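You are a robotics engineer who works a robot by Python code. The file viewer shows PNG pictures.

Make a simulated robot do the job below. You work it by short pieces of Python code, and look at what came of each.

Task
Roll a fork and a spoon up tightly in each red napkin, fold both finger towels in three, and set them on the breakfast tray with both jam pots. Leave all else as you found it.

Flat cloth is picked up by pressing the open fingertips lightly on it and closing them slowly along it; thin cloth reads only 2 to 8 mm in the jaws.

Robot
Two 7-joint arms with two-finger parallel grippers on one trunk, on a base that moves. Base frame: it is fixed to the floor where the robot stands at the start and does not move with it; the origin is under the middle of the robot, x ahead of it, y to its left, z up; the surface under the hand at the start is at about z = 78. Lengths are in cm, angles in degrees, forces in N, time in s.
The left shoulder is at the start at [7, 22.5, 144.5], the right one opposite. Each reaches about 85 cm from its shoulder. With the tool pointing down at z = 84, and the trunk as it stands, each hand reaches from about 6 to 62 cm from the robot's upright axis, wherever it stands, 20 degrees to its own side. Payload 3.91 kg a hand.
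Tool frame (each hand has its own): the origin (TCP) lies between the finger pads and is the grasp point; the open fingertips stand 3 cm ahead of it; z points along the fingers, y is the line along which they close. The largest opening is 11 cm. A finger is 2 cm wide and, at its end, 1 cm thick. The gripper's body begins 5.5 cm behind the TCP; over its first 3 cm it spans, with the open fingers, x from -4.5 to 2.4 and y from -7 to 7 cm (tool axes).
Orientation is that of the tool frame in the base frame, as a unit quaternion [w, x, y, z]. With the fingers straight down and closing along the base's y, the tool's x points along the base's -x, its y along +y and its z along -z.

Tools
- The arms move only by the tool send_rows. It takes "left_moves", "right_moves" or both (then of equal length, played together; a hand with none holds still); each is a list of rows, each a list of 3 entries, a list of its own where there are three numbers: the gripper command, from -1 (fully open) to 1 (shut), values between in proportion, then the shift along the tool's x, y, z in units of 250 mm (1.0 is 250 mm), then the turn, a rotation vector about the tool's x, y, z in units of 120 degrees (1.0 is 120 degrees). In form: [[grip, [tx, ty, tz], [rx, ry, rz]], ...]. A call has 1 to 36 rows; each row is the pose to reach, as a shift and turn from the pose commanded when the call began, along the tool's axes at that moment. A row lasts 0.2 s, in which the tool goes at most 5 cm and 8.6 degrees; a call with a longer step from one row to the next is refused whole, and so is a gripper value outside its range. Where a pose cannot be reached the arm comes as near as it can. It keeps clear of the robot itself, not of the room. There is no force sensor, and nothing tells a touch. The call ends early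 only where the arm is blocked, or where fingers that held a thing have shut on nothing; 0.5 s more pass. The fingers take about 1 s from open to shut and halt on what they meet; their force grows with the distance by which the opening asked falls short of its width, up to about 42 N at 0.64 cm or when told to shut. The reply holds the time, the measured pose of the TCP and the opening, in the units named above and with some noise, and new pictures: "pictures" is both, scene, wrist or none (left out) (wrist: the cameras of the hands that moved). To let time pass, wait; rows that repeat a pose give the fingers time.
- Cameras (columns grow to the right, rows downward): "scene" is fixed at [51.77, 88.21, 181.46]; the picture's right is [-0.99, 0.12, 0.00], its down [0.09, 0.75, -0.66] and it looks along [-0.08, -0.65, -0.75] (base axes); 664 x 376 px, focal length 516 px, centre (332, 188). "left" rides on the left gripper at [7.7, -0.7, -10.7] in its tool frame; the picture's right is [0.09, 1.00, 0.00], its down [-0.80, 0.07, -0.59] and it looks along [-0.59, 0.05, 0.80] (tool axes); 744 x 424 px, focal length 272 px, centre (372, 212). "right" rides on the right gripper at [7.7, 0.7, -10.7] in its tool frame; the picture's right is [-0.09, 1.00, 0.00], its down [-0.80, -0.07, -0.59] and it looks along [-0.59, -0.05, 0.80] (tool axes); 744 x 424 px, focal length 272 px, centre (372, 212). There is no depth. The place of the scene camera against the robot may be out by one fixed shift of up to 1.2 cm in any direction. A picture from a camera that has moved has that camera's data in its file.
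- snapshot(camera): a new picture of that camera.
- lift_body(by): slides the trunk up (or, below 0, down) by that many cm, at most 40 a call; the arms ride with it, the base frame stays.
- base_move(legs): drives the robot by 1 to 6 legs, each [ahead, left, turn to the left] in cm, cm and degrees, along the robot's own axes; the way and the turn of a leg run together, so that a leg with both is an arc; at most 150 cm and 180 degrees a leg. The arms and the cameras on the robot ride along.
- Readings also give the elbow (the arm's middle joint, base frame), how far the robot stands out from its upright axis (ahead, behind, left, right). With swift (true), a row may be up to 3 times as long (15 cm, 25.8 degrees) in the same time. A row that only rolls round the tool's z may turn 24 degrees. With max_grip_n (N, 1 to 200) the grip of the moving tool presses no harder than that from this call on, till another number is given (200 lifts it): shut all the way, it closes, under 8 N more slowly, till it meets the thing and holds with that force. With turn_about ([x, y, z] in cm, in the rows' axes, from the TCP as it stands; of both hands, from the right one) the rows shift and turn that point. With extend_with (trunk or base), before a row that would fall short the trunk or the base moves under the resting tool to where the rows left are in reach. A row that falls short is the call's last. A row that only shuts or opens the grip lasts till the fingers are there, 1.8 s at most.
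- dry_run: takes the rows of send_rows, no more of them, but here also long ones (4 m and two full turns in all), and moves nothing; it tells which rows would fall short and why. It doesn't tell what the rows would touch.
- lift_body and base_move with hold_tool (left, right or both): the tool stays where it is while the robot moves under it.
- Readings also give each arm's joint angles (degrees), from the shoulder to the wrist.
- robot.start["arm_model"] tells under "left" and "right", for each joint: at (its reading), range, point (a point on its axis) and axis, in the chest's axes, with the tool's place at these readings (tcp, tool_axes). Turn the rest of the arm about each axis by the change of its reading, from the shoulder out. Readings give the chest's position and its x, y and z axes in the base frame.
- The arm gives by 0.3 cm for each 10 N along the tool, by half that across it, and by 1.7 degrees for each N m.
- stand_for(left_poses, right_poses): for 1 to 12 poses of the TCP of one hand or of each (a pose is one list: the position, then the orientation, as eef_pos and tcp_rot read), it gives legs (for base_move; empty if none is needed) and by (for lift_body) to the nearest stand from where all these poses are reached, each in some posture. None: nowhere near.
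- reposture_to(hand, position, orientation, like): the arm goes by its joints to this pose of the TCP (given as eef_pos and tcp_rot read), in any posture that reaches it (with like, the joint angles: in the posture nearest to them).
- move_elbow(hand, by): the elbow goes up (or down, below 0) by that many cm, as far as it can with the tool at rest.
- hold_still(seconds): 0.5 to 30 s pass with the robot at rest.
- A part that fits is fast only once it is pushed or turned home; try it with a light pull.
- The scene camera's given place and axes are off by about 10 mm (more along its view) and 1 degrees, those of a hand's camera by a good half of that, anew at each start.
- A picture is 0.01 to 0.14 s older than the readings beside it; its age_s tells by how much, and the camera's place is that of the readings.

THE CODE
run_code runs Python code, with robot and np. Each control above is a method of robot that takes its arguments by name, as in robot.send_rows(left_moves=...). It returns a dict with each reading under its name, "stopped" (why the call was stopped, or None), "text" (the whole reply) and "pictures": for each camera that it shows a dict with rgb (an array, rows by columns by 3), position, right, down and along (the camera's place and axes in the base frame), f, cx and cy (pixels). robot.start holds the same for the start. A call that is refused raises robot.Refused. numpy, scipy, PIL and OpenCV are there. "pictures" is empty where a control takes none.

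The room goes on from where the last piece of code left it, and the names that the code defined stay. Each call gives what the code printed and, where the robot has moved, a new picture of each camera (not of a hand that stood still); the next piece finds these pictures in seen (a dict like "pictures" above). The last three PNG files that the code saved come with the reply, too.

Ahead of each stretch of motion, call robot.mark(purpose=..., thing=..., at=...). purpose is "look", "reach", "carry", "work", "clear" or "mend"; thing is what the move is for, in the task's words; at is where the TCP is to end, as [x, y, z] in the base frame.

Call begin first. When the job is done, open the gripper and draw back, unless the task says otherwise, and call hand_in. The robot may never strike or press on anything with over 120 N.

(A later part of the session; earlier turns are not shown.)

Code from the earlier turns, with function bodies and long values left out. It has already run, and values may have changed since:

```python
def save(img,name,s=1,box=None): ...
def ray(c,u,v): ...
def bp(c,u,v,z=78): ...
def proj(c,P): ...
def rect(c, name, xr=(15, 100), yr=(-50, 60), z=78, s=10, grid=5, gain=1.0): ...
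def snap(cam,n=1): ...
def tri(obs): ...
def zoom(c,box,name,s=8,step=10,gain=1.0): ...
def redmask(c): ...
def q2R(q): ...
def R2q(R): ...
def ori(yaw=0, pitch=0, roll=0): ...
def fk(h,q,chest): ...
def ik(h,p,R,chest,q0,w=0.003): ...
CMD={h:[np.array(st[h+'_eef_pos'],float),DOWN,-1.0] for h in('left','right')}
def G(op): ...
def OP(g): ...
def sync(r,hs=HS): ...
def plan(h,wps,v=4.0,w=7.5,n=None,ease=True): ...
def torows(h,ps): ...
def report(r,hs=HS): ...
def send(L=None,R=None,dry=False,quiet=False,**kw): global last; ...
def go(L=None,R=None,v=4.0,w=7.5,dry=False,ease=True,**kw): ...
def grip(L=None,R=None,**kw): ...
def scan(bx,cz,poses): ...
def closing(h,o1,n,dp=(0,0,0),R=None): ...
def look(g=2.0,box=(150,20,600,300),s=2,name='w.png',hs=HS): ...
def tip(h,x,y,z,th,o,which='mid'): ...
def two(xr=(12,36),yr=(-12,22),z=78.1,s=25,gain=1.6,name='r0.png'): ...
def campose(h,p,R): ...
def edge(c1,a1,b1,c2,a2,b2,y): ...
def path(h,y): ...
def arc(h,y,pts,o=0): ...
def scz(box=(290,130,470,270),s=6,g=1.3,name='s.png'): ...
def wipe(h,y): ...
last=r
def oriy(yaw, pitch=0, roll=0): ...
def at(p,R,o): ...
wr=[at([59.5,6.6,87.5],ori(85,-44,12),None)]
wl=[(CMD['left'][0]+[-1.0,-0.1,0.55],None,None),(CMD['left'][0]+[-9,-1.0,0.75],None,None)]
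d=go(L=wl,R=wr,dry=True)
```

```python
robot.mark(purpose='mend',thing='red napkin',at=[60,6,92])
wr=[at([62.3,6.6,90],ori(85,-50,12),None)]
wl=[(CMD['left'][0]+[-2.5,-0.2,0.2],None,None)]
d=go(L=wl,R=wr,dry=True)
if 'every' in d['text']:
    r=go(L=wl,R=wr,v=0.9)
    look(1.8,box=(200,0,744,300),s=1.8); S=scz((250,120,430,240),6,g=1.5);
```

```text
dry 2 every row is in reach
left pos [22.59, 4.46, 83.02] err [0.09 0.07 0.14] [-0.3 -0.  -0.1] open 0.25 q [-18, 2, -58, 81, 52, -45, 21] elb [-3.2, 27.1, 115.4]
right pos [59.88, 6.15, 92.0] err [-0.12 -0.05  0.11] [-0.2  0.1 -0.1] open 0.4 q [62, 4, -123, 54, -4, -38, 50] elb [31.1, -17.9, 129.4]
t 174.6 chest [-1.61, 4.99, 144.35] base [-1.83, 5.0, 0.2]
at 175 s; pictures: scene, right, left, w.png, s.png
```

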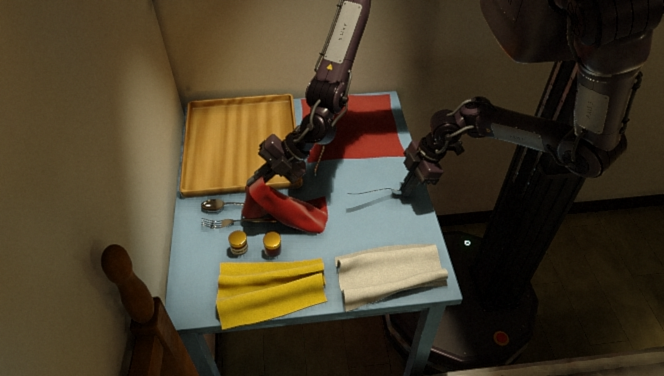

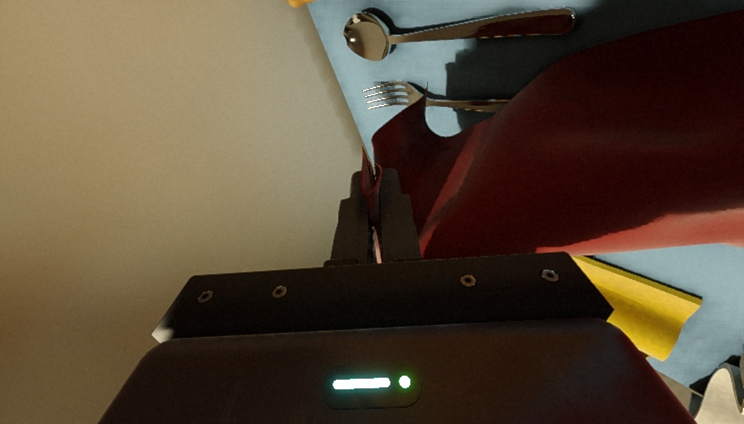

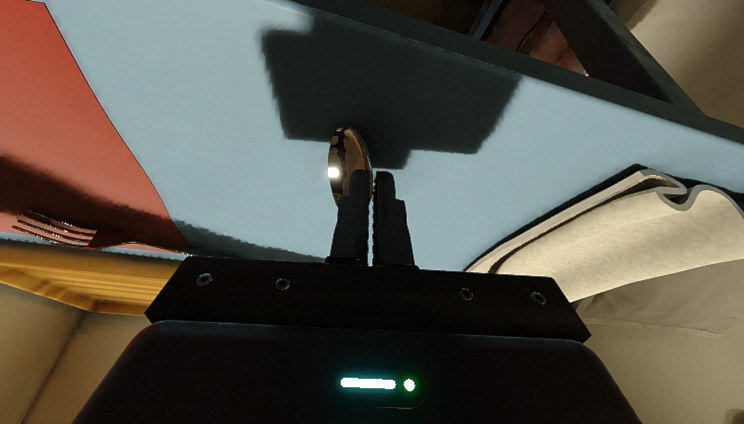

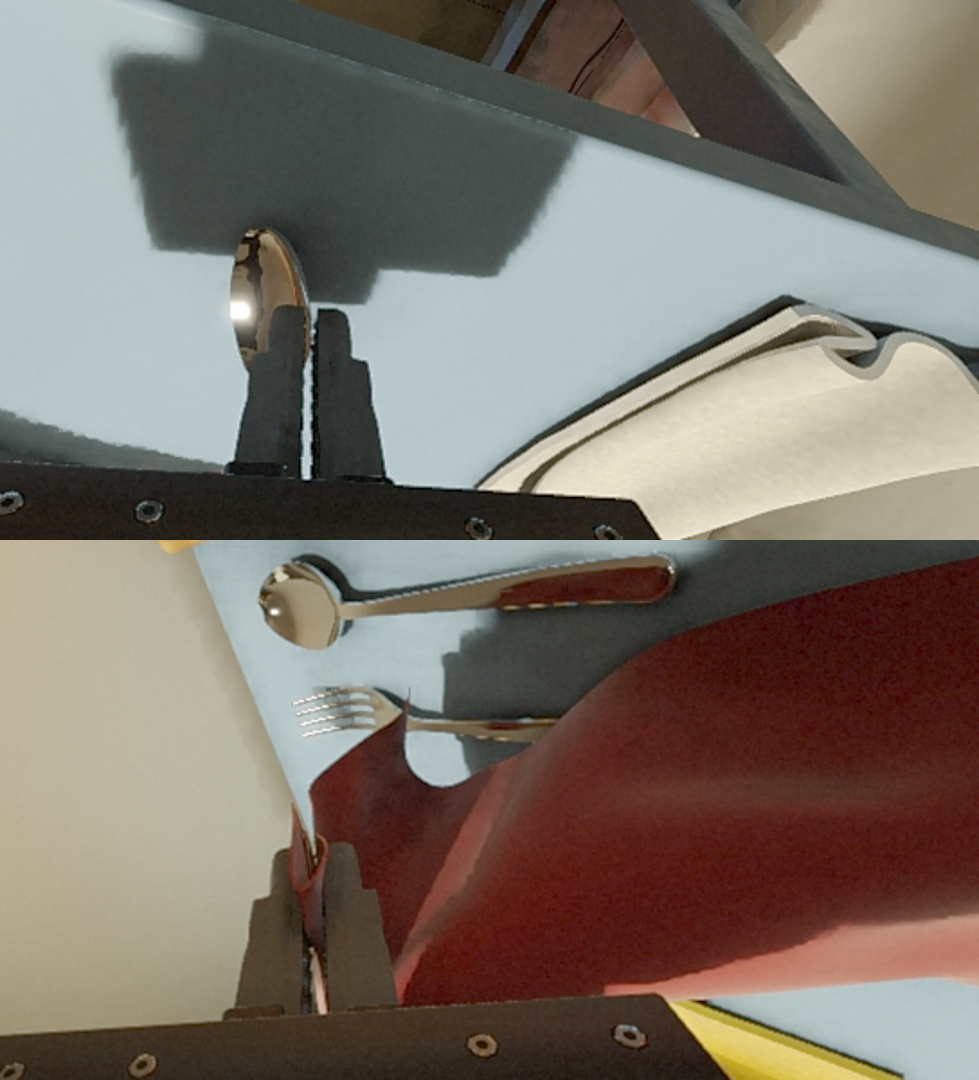

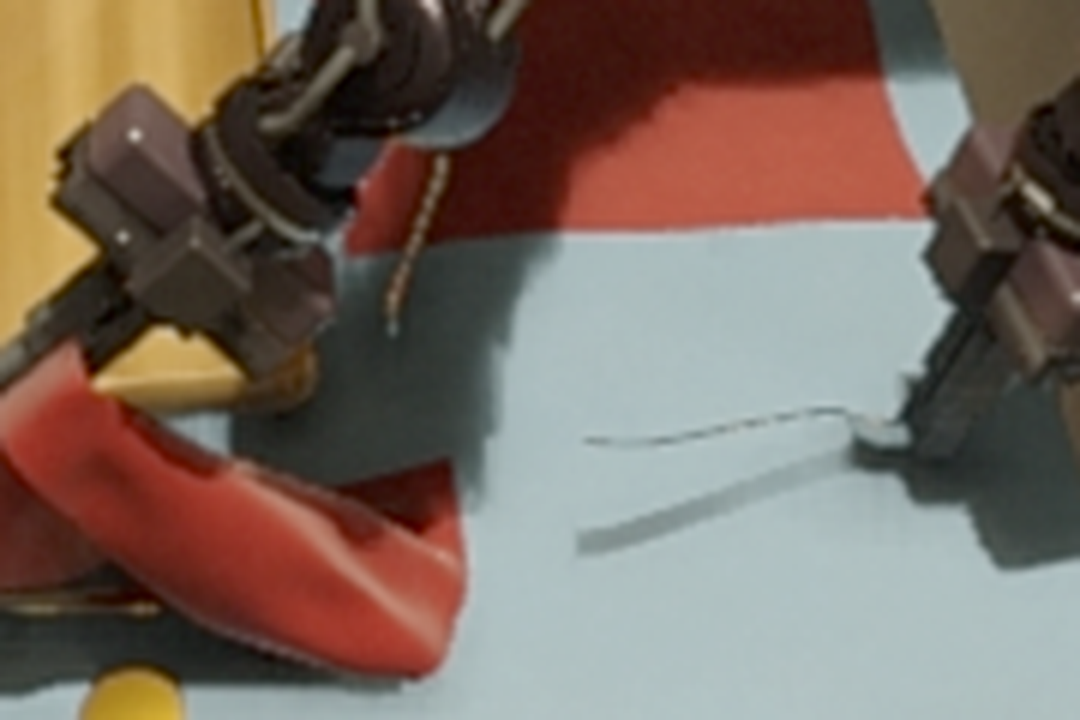

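```python
robot.mark(purpose='mend',thing='red napkin',at=[43,-8,108])
wr=[at([57,4,101],ori(85,-55,8),None),at([45,-8,106.5],ori(88,-55,0),None)]
d=go(R=wr,dry=True)
if 'every' in d['text']:
    r=go(R=wr,v=3.5)
    robot.mark(purpose='mend',thing='spoon',at=[48,12.3,83])
    wl=[at([27,7,82.5],oriy(8,-20),None),at([46.5,12.6,82.5],oriy(0,-12),None)]
    d=go(L=wl,dry=True)
    if 'every' in d['text']: go(L=wl,v=3.5)
    look(1.5,box=(200,0,744,300),s=1.8); S=scz((220,70,400,270),5,g=1.3);
```

```text
dry 9 every row is in reach
right pos [42.46, -7.98, 108.3] err [-0.08  0.02  0.08] [-0.1  0.2 -0.2] open 0.4 q [94, 34, -141, 125, -10, -75, 52] elb [30.5, -33.4, 144.3]
t 177.9 chest [-1.69, 4.89, 144.29] base [-1.84, 5.0, 0.2]
dry 8 every row is in reach
left pos [45.91, 12.65, 85.52] err [0.03 0.05 0.09] [ 0.3  0.2 -0.2] open 0.23 q [5, -3, -24, 70, 14, -65, 11] elb [9.6, 25.0, 114.7]
t 180.2 chest [-1.48, 4.91, 144.29] base [-1.83, 5.0, 0.2]
at 181 s; pictures: scene, right, left, w.png, s.png
```

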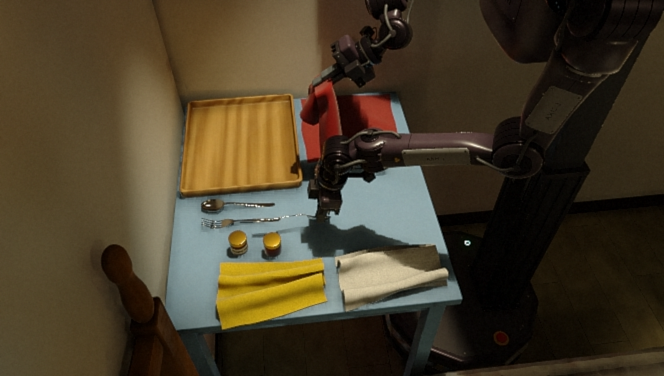

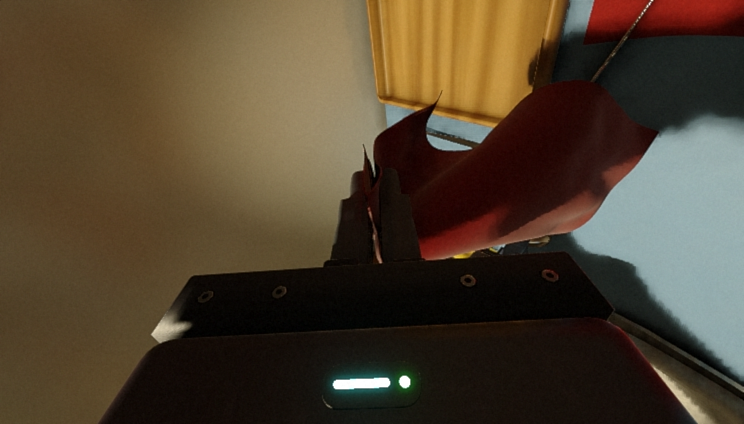

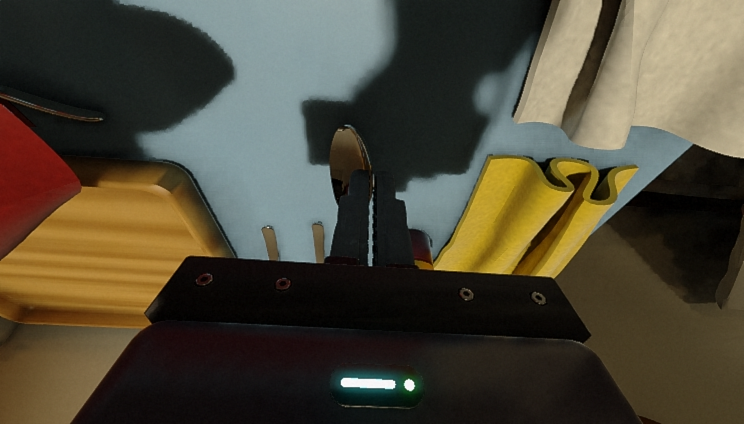

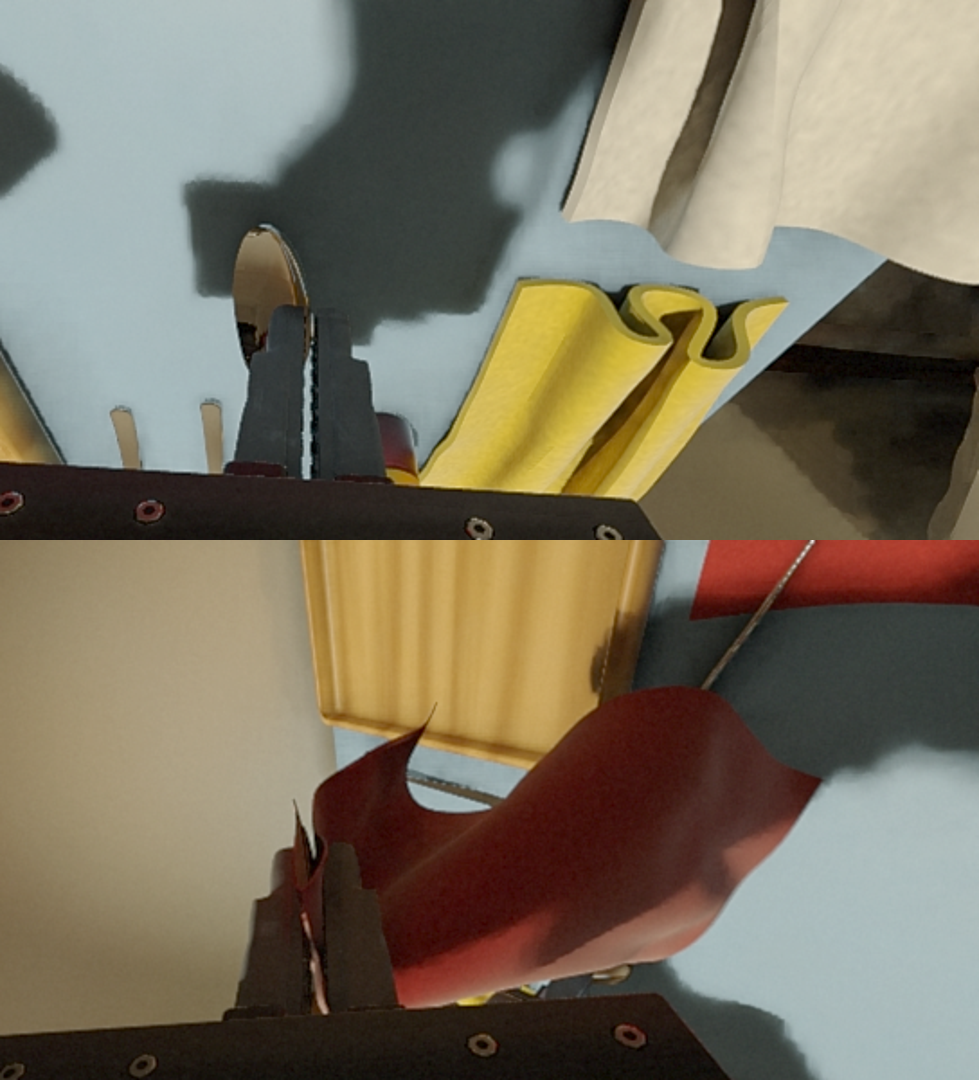

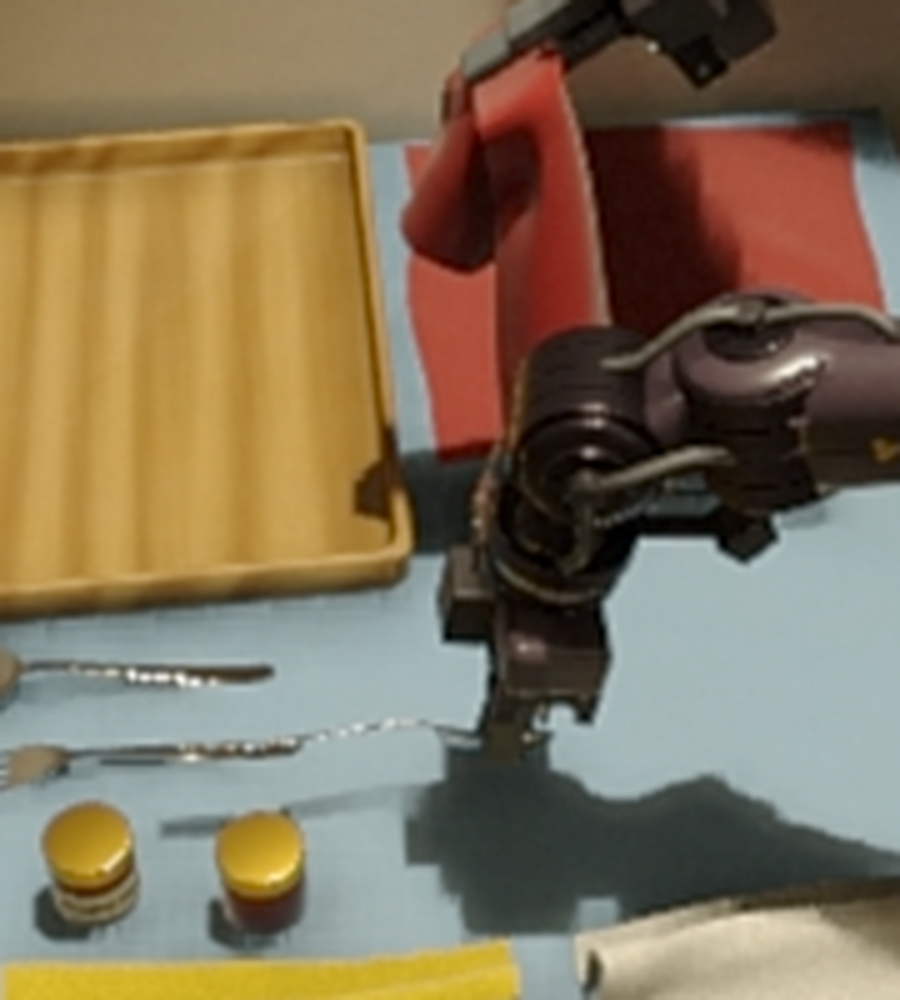

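```python
robot.mark(purpose='mend',thing='spoon',at=[48,12.8,83])
go(L=[at([48.3,12.9,80.0],oriy(1,-7),None)],v=1.5)
grip(L=2.5,max_grip_n=200,quiet=True)
def elb_min(h,p,R,chest=None):
    c=np.array(last['chest position']) if chest is None else np.array(chest)
    s=c+np.array([6.69,22.5 if h=='left' else -22.5,0]); w=np.array(p)-19*R.apply([0,0,1]); D=np.linalg.norm(w-s); a,b=30.2,34.5
    if D>=a+b: return s[1]+(w-s)[1]*a/D
    x=(a*a-b*b+D*D)/(2*D); r=np.sqrt(max(a*a-x*x,0)); u=(w-s)/D
    return (s+x*u)[1]-r*np.sqrt(1-u[1]**2)
for p,R in (([42.5,-8,108],ori(88,-55)),([46,0,108],ori(88,-55)),([46,4,108],ori(40,-55)),([44,4,108],ori(0,-55)),([40,4,108],ori(0,-40)),([36,4,108],ori(0,-30))):
    print(p,round(elb_min('right',p,R),1))
robot.mark(purpose='mend',thing='red napkin',at=[36,17,90])
go(L=[at([48,13.2,83],oriy(0,-10),2.5),at([38,18,88],oriy(-30,-40),6)],v=3.5)
look(1.5,box=(0,0,744,300),s=1.5); S=scz((220,70,400,270),5,g=1.3);
```

```text
left pos [47.96, 12.9, 83.13] err [0.03 0.01 0.15] [ 0.  -0.3  0.2] open 0.23 q [13, -7, -19, 56, 10, -64, 11] elb [13.6, 23.4, 115.8]
t 182.4 chest [-1.47, 4.91, 144.3] base [-1.83, 5.0, 0.2]
[42.5, -8, 108] -39.9
[46, 0, 108] -33.1
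[46, 4, 108] -29.5
[44, 4, 108] -29.8
[40, 4, 108] -30.3
[36, 4, 108] -30.5
left pos [36.24, 19.02, 90.36] err [-0.09  0.06  0.06] [-0.  -0.2  0. ] open 6.05 q [-27, 14, -10, 103, -18, -31, 3] elb [-6.7, 34.6, 117.6]
t 185.3 chest [-1.67, 5.04, 144.36] base [-1.84, 5.0, 0.2]
at 185 s; pictures: scene, left, w.png, s.png
```

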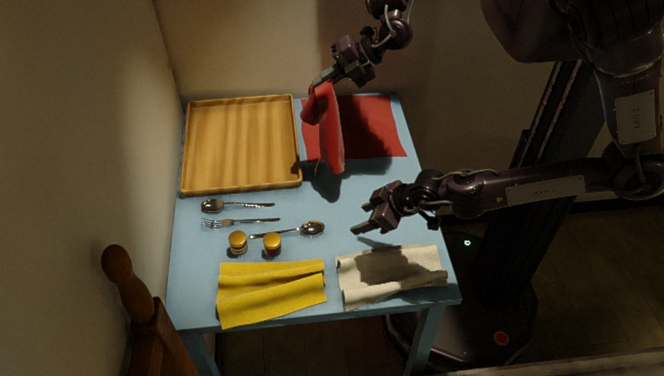

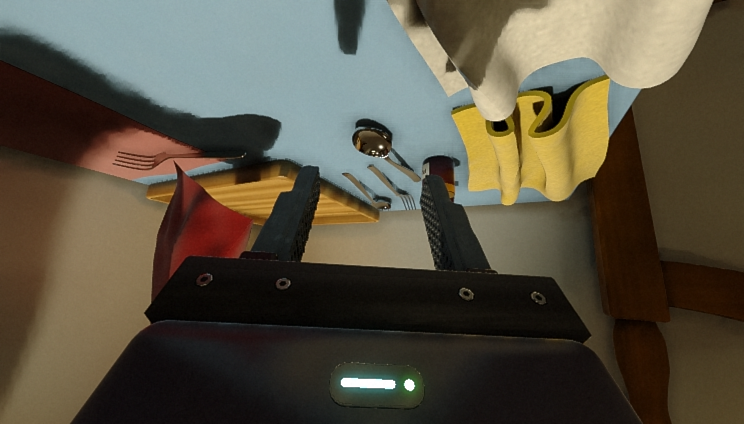

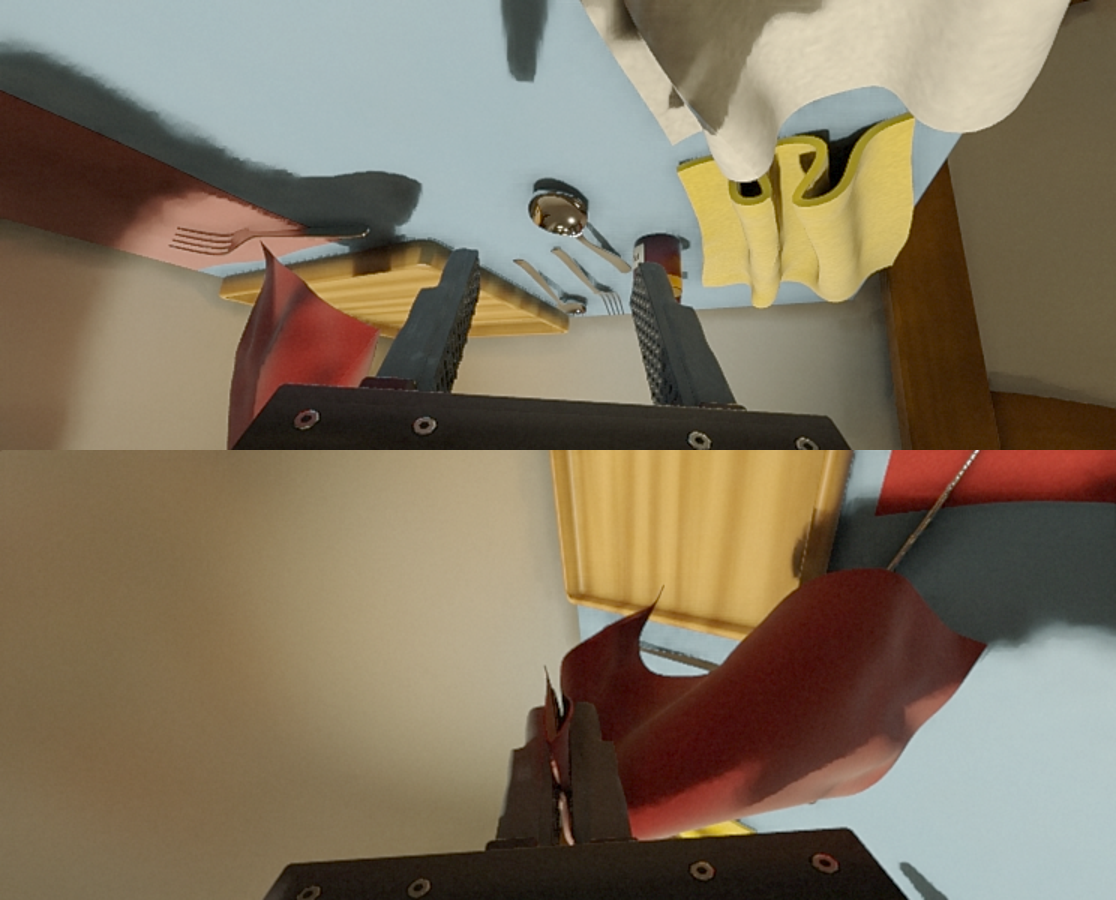

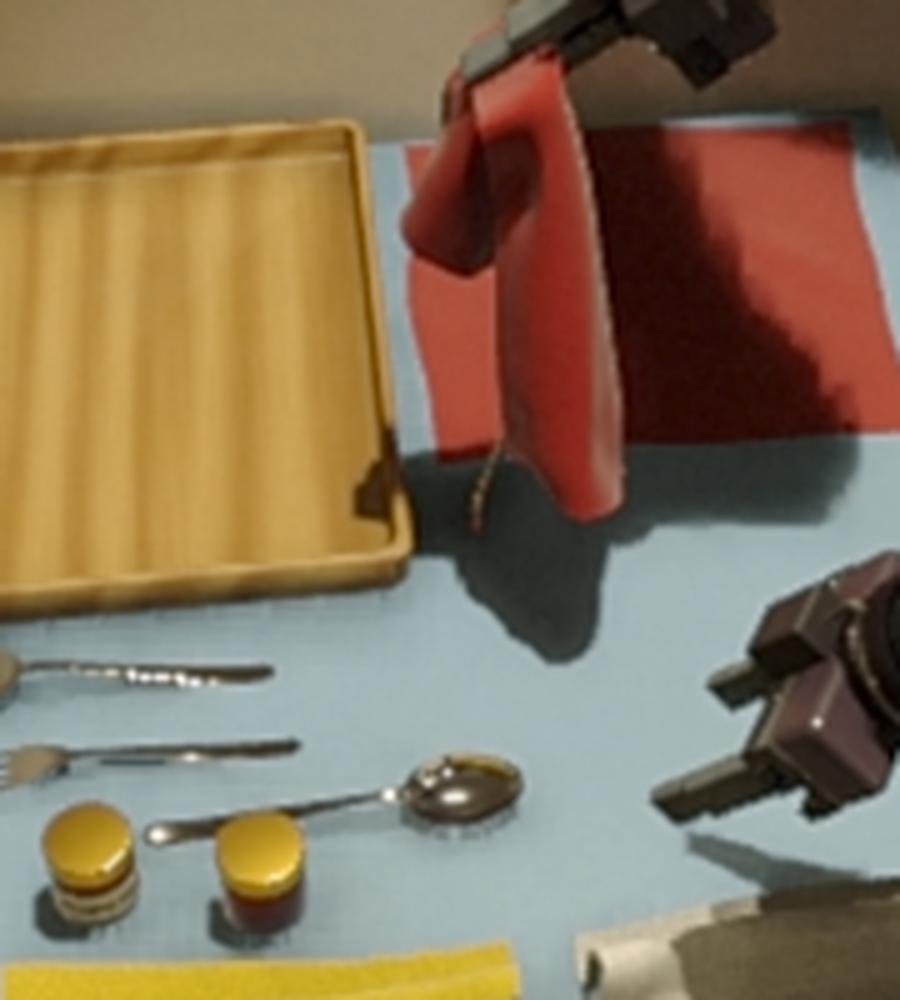

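```python
robot.mark(purpose='mend',thing='red napkin',at=[38,3,112])
wr=[([46,2,110],ori(86,-55),None),([44,3,111.5],ori(45,-58),None),([38,3,112],ori(5,-60),None)]
wl=[at([30,22,88],oriy(-50,-60),6)]
print([round(elb_min('right',p,R),1) for p,R,g in plan('right',wr)])
d=go(L=wl,R=wr,dry=True)
if 'every' in d['text']:
    go(L=wl,R=wr,v=3.0)
    robot.hold_still(seconds=1.0)
    look(1.5,box=(0,0,744,300),s=1.5); S=scz((270,70,450,270),5,g=1.3);
```

```text
[np.float64(-38.3), np.float64(-35.1), np.float64(-32.4), np.float64(-31.5), np.float64(-31.3), np.float64(-31.2), np.float64(-31.1), np.float64(-31.1), np.float64(-31.1), np.float64(-31.1), np.float64(-31.1), np.float64(-31.2), np.float64(-31.3), np.float64(-31.3), np.float64(-31.4), np.float64(-31.4), np.float64(-31.5)]
dry 17 every row is in reach
left pos [28.31, 23.95, 89.55] err [-0.02 -0.04  0.05] [-0.2 -0.1  0.2] open 6.05 q [-35, 29, -3, 92, -36, 12, -3] elb [-8.6, 41.8, 121.7]
right pos [37.9, 3.03, 112.08] err [-0.1   0.03  0.08] [-0.3 -0.2  0. ] open 0.41 q [79, 21, -130, 124, 16, -97, 106] elb [32.9, -26.7, 137.8]
t 190.0 chest [-1.7, 5.14, 144.36] base [-1.84, 5.0, 0.2]
at 191 s; pictures: scene, right, left, w.png, s.png
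```

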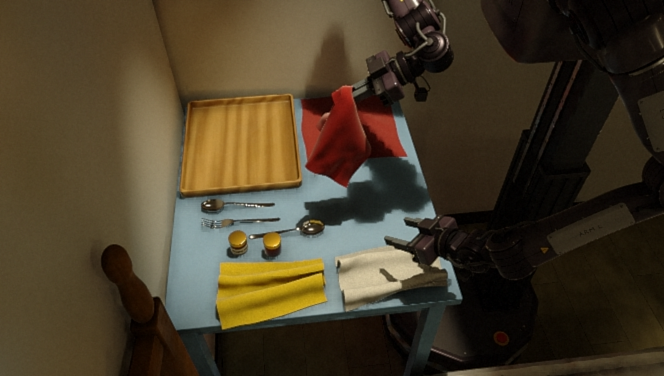

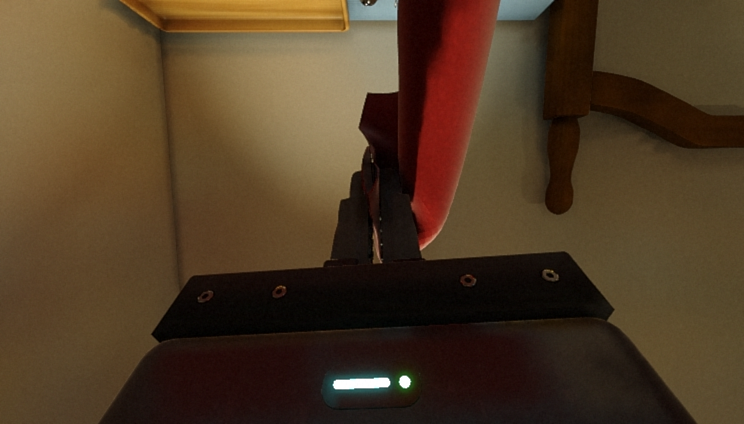

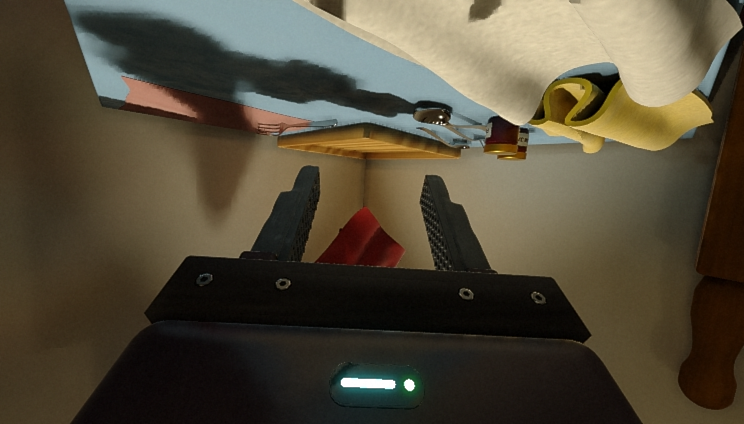

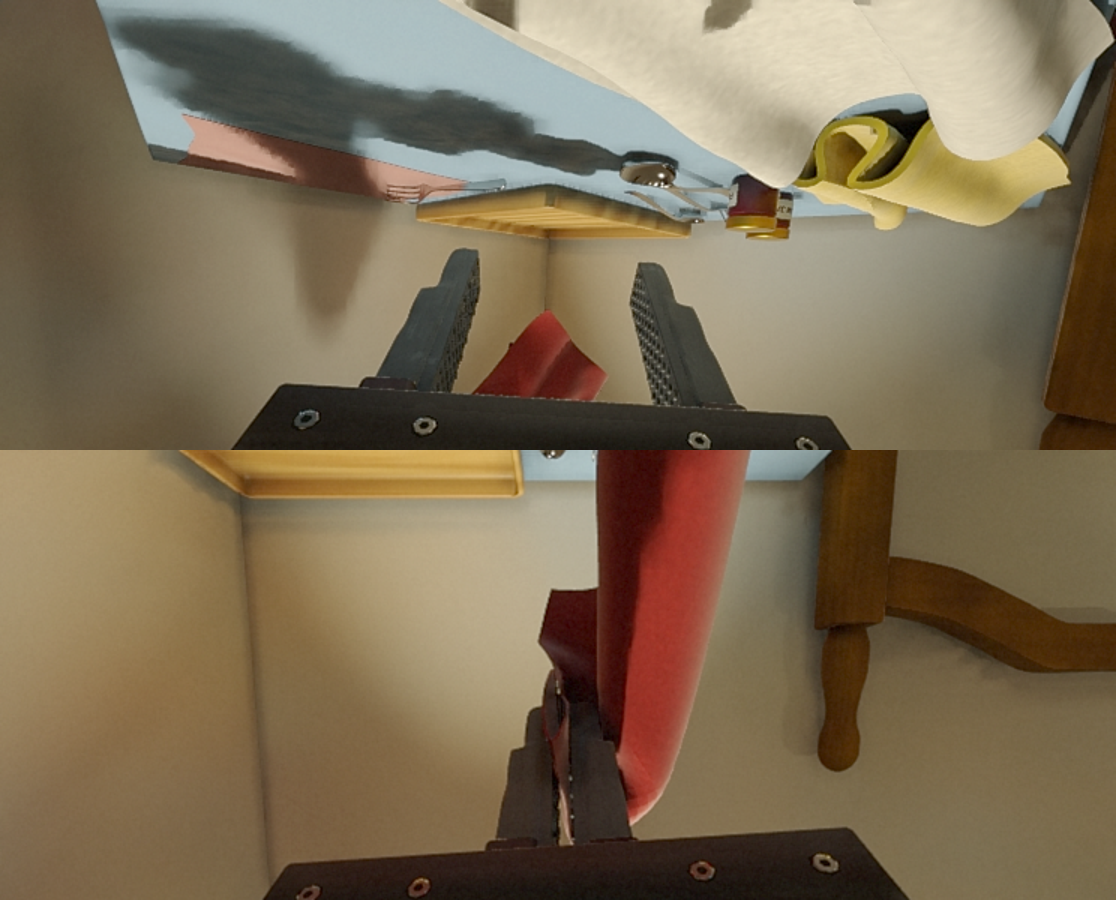

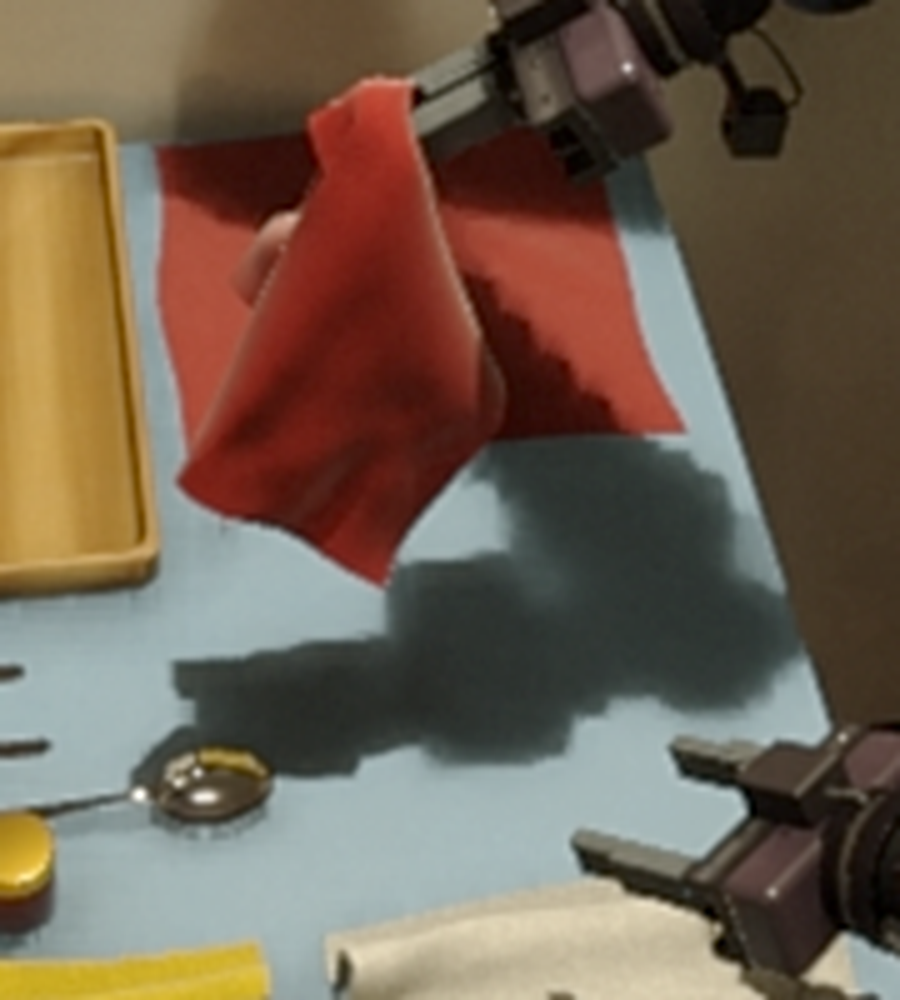

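```python
robot.mark(purpose='mend',thing='red napkin',at=[38,3,112])
r=robot.move_elbow(hand='right',by=-24); last=r; report(r,['right'])
S=snap('scene',3);cl=snap('left',3)
def SC(S): 
    c=dict(S); c['position']=S['position']+np.array([0.3,0.5,0]); return c
zoom(S,(295,130,385,200),'s.png',11,10,gain=1.8); zoom(cl,(300,190,420,270),'w.png',9,10,gain=2.0)
print(tri([(SC(S),347,187.5),(cl,365,207)]),tri([(SC(S),305.5,167),(cl,404,251)]))
```

```text
right pos [37.9, 2.98, 112.09] err [-0.1  -0.02  0.09] [-0.4 -0.2 -0.1] open 0.41 q [40, 24, -80, 119, -81, -106, 156] elb [23.5, -27.6, 122.9]
t 193.3 chest [-1.77, 5.17, 144.34] base [-1.84, 5.0, 0.2]
(array([39.52958821, 10.58608482, 91.21427985]), [array([-0.5,  0.8]), array([-1.7,  0.9])]) (array([48.81980718,  9.20719959, 97.8051129 ]), [array([-0.5,  0.8]), array([-1.3,  0.8])])
at 194 s; pictures: scene, s.png, w.png
```

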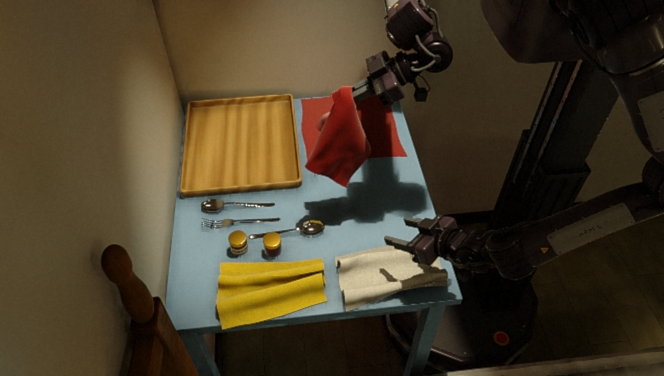

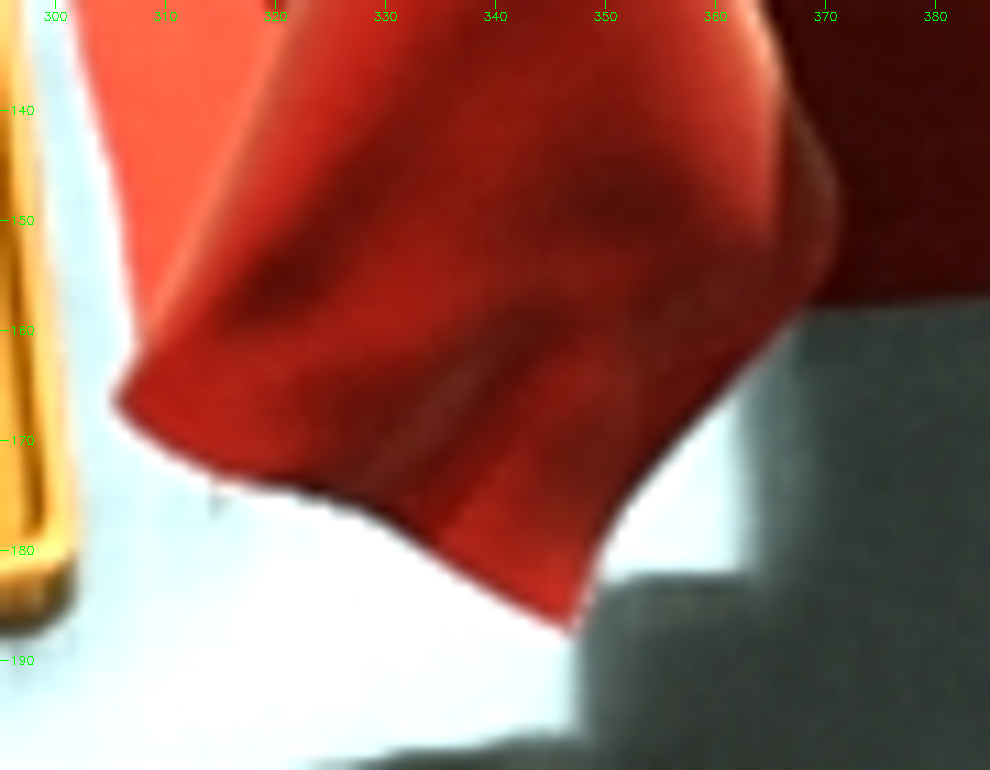

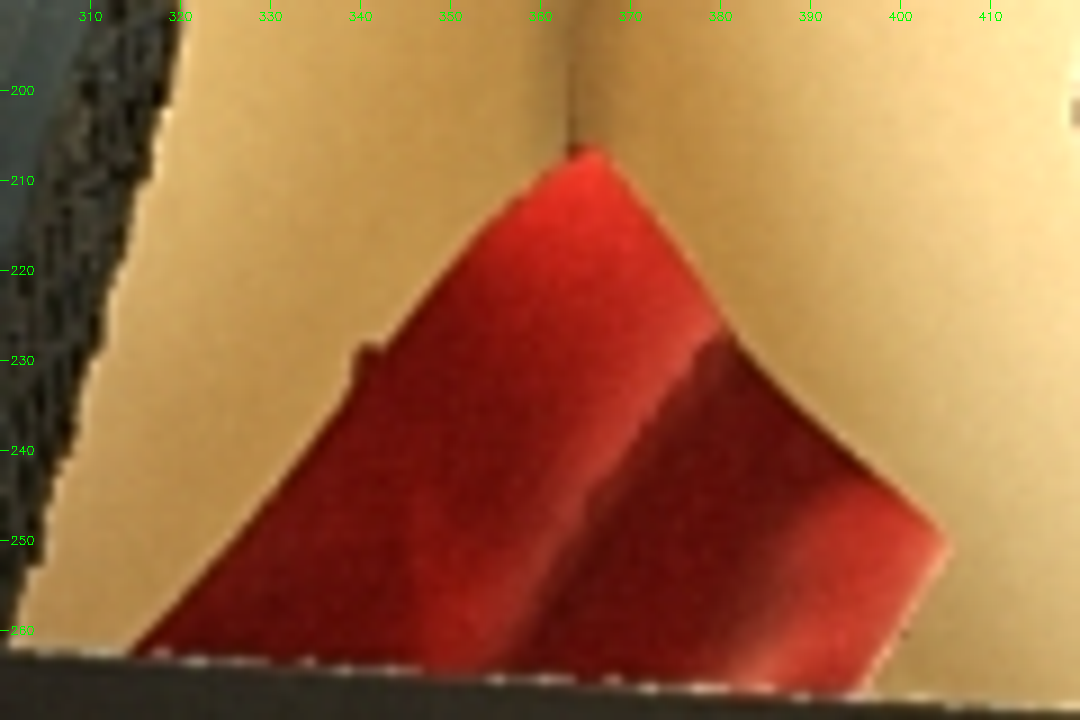

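```python
robot.mark(purpose='mend',thing='red napkin',at=[38,10.8,93.4])
Rg=oriy(-10,-62)
wl=[at([32,14,92.5],oriy(-25,-62),4.2),at([36,11.2,92.3],Rg,4.2),at([40.8,10.3,91.9],Rg,4.2)+(2,)]
d=go(L=wl,dry=True)
if 'every' in d['text']:
    go(L=wl,v=3.0)
    look(1.8,box=(250,100,500,280),s=4,hs=('left',)); S=scz((295,120,420,220),8,g=1.5);
```

```text
dry 10 every row is in reach
left pos [38.12, 10.77, 93.36] err [-0.07  0.01  0.05] [-0.   0.  -0.2] open 4.14 q [-32, -6, -18, 96, 9, -3, -12] elb [-9.3, 23.7, 118.2]
t 196.8 chest [-1.7, 4.97, 144.39] base [-1.83, 5.0, 0.2]
at 197 s; pictures: scene, left, w.png, s.png
```

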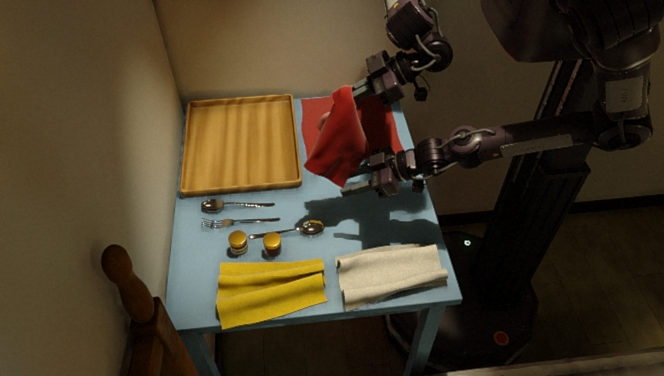

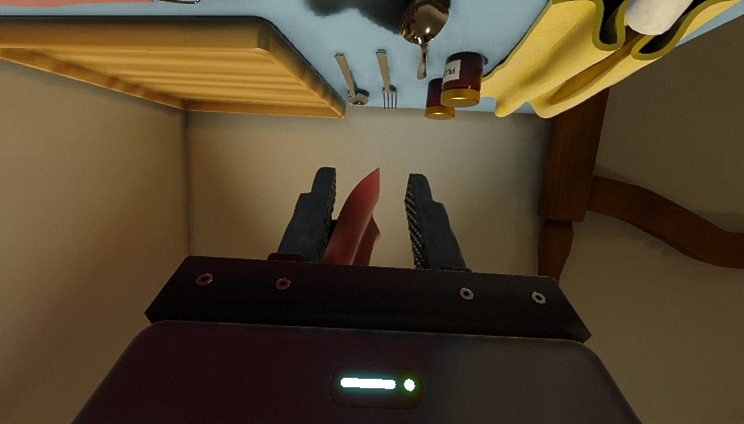

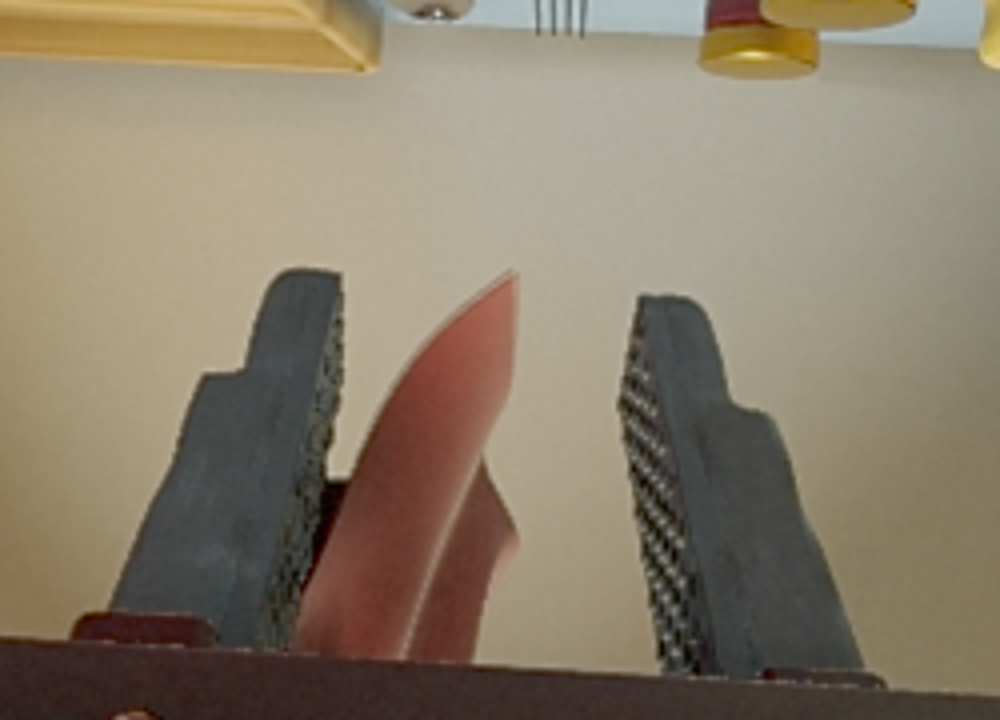

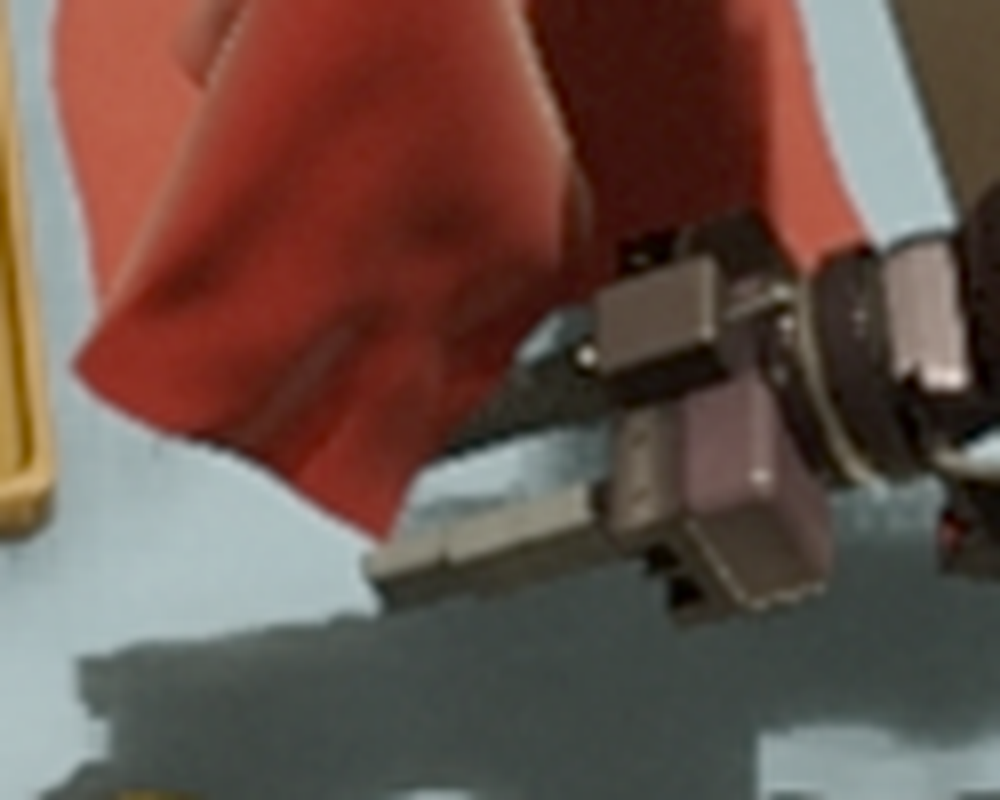

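```python
robot.mark(purpose='mend',thing='red napkin',at=[34,17,118])
r=grip(L=0,max_grip_n=25)
if r['left_opening']>0.08:
    wl=[at([40,17,99],oriy(-20,-65),None),at([38,19,109],oriy(-30,-70),None)]
    d=go(L=wl,dry=True)
    if 'every' in d['text']:
        go(L=wl,v=3.0)
        grip(R=5,max_grip_n=200,quiet=True)
        wl=[at([37,16,119],oriy(-35,-75),None)]
        wr=[([37,-3,111],ori(5,-60),5)]
        d=go(L=wl,R=wr,dry=True)
        if 'every' in d['text']: go(L=wl,R=wr,v=3.0)
        robot.hold_still(seconds=1.0)
    S=scz((290,50,440,260),5,g=1.5);
```

```text
left pos [38.13, 10.8, 93.36] err [-0.06  0.04  0.05] [-0.  -0.1 -0. ] open 0.16 q [-32, -6, -18, 96, 9, -3, -12] elb [-9.3, 23.8, 118.2]
t 199.3 chest [-1.71, 4.98, 144.39] base [-1.84, 5.0, 0.2]
dry 7 every row is in reach
left pos [35.49, 20.48, 110.07] err [-0.07  0.07  0.04] [ 0. -0.  0.] open 0.16 q [-47, 21, 3, 131, -21, -8, 13] elb [-14.0, 38.3, 123.6]
t 201.5 chest [-1.74, 5.11, 144.32] base [-1.84, 5.0, 0.2]
dry 4 every row is in reach
left pos [34.52, 17.64, 119.8] err [-0.11 -0.02  0.02] [ 0.2 -0.2  0.1] open 0.16 q [-44, -3, 16, 144, -52, -15, 15] elb [-14.3, 26.6, 121.3]
right pos [36.9, -3.06, 111.09] err [-0.1  -0.06  0.09] [-0.  -0.1  0. ] open 4.99 q [55, 34, -98, 127, -72, -100, 163] elb [26.1, -32.8, 129.5]
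t 205.3 chest [-1.74, 4.95, 144.36] base [-1.84, 5.0, 0.2]
at 207 s; pictures: scene, right, left, s.png
```

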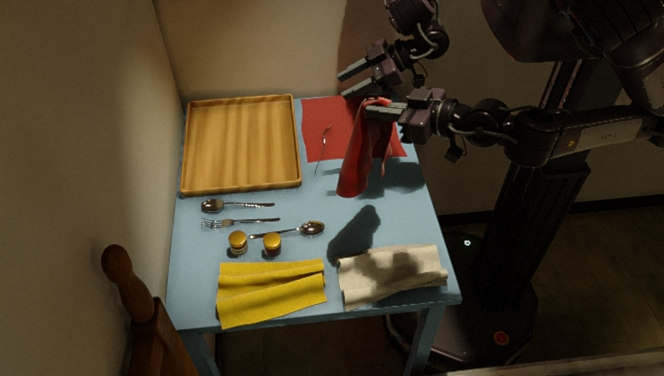

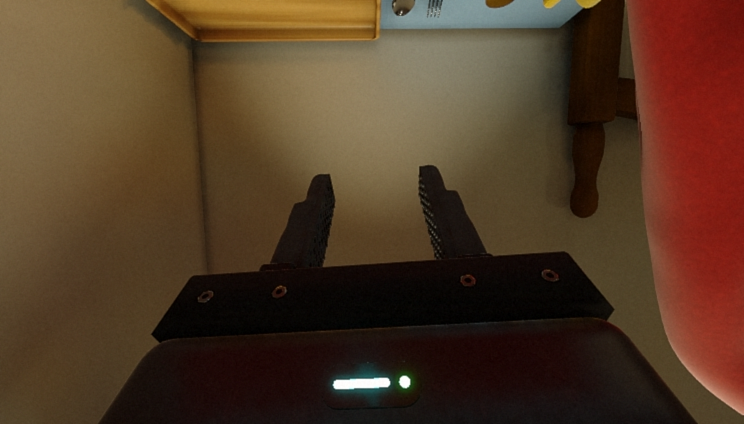

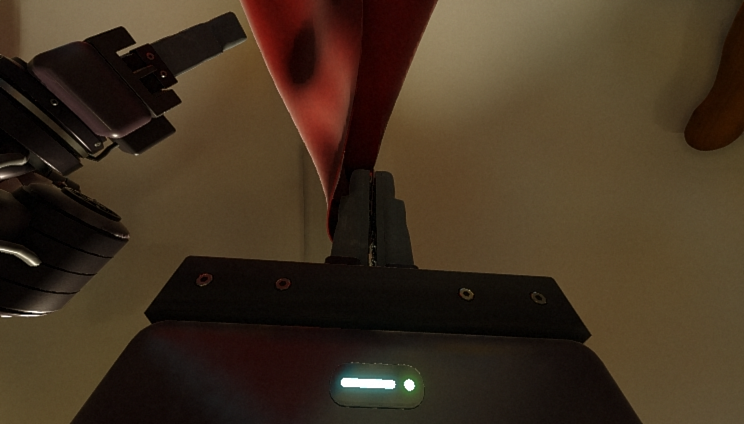

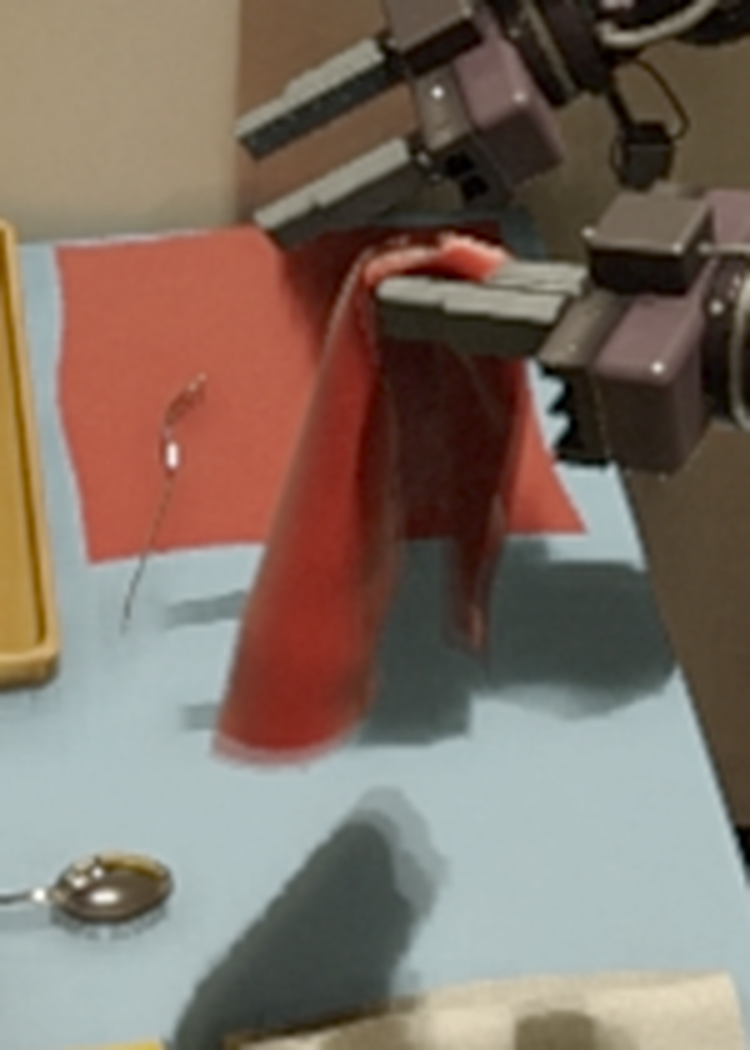

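```python
r=robot.hold_still(seconds=1.5); last=r
S=scz((300,80,430,220),7,g=1.6)
chest=np.array(last['chest position'])
def sweep(h,q0,q1):
    out=[]
    for s in np.linspace(0,1,11):
        q=np.array(q0)*(1-s)+np.array(q1)*s; t,T,pts=fk(h,q,chest); cam=t+T@np.array([9.5,0,-11])
        out.append(np.r_[t,pts[3][1],pts[5][1],cam[1]])
    return np.round(out,0)
pt=np.array([30,-8,98.]); Rt=oriy(45,-55)
q,e=ik('right',pt,Rt,chest,[-20,10,-10,100,0,-30,0],0.01); print(np.round(q),e,np.round(fk('right',q,chest)[2][3]))
print(sweep('right',last['right_joint angles'],q))
```

```text
[-41.  29.  -7. 116. -26. -10.   8.] 0.01445858083888257 [-11. -32. 123.]
[[ 37.  -3. 111. -33.  -3.  -4.]
 [ 34.  -1. 108. -33.  -1.  -2.]
 [ 31.   2. 106. -32.   0.  -1.]
 [ 29.   5. 104. -32.   1.  -0.]
 [ 28.   7. 103. -32.   0.  -0.]
 [ 27.   8. 103. -32.  -1.  -1.]
 [ 28.   8. 103. -32.  -3.  -2.]
 [ 29.   6. 102. -32.  -6.  -4.]
 [ 30.   3. 101. -32. -10.  -7.]
 [ 30.  -2.  99. -32. -14. -12.]
 [ 30.  -8.  98. -32. -19. -18.]]
at 212 s; pictures: scene, s.png
```

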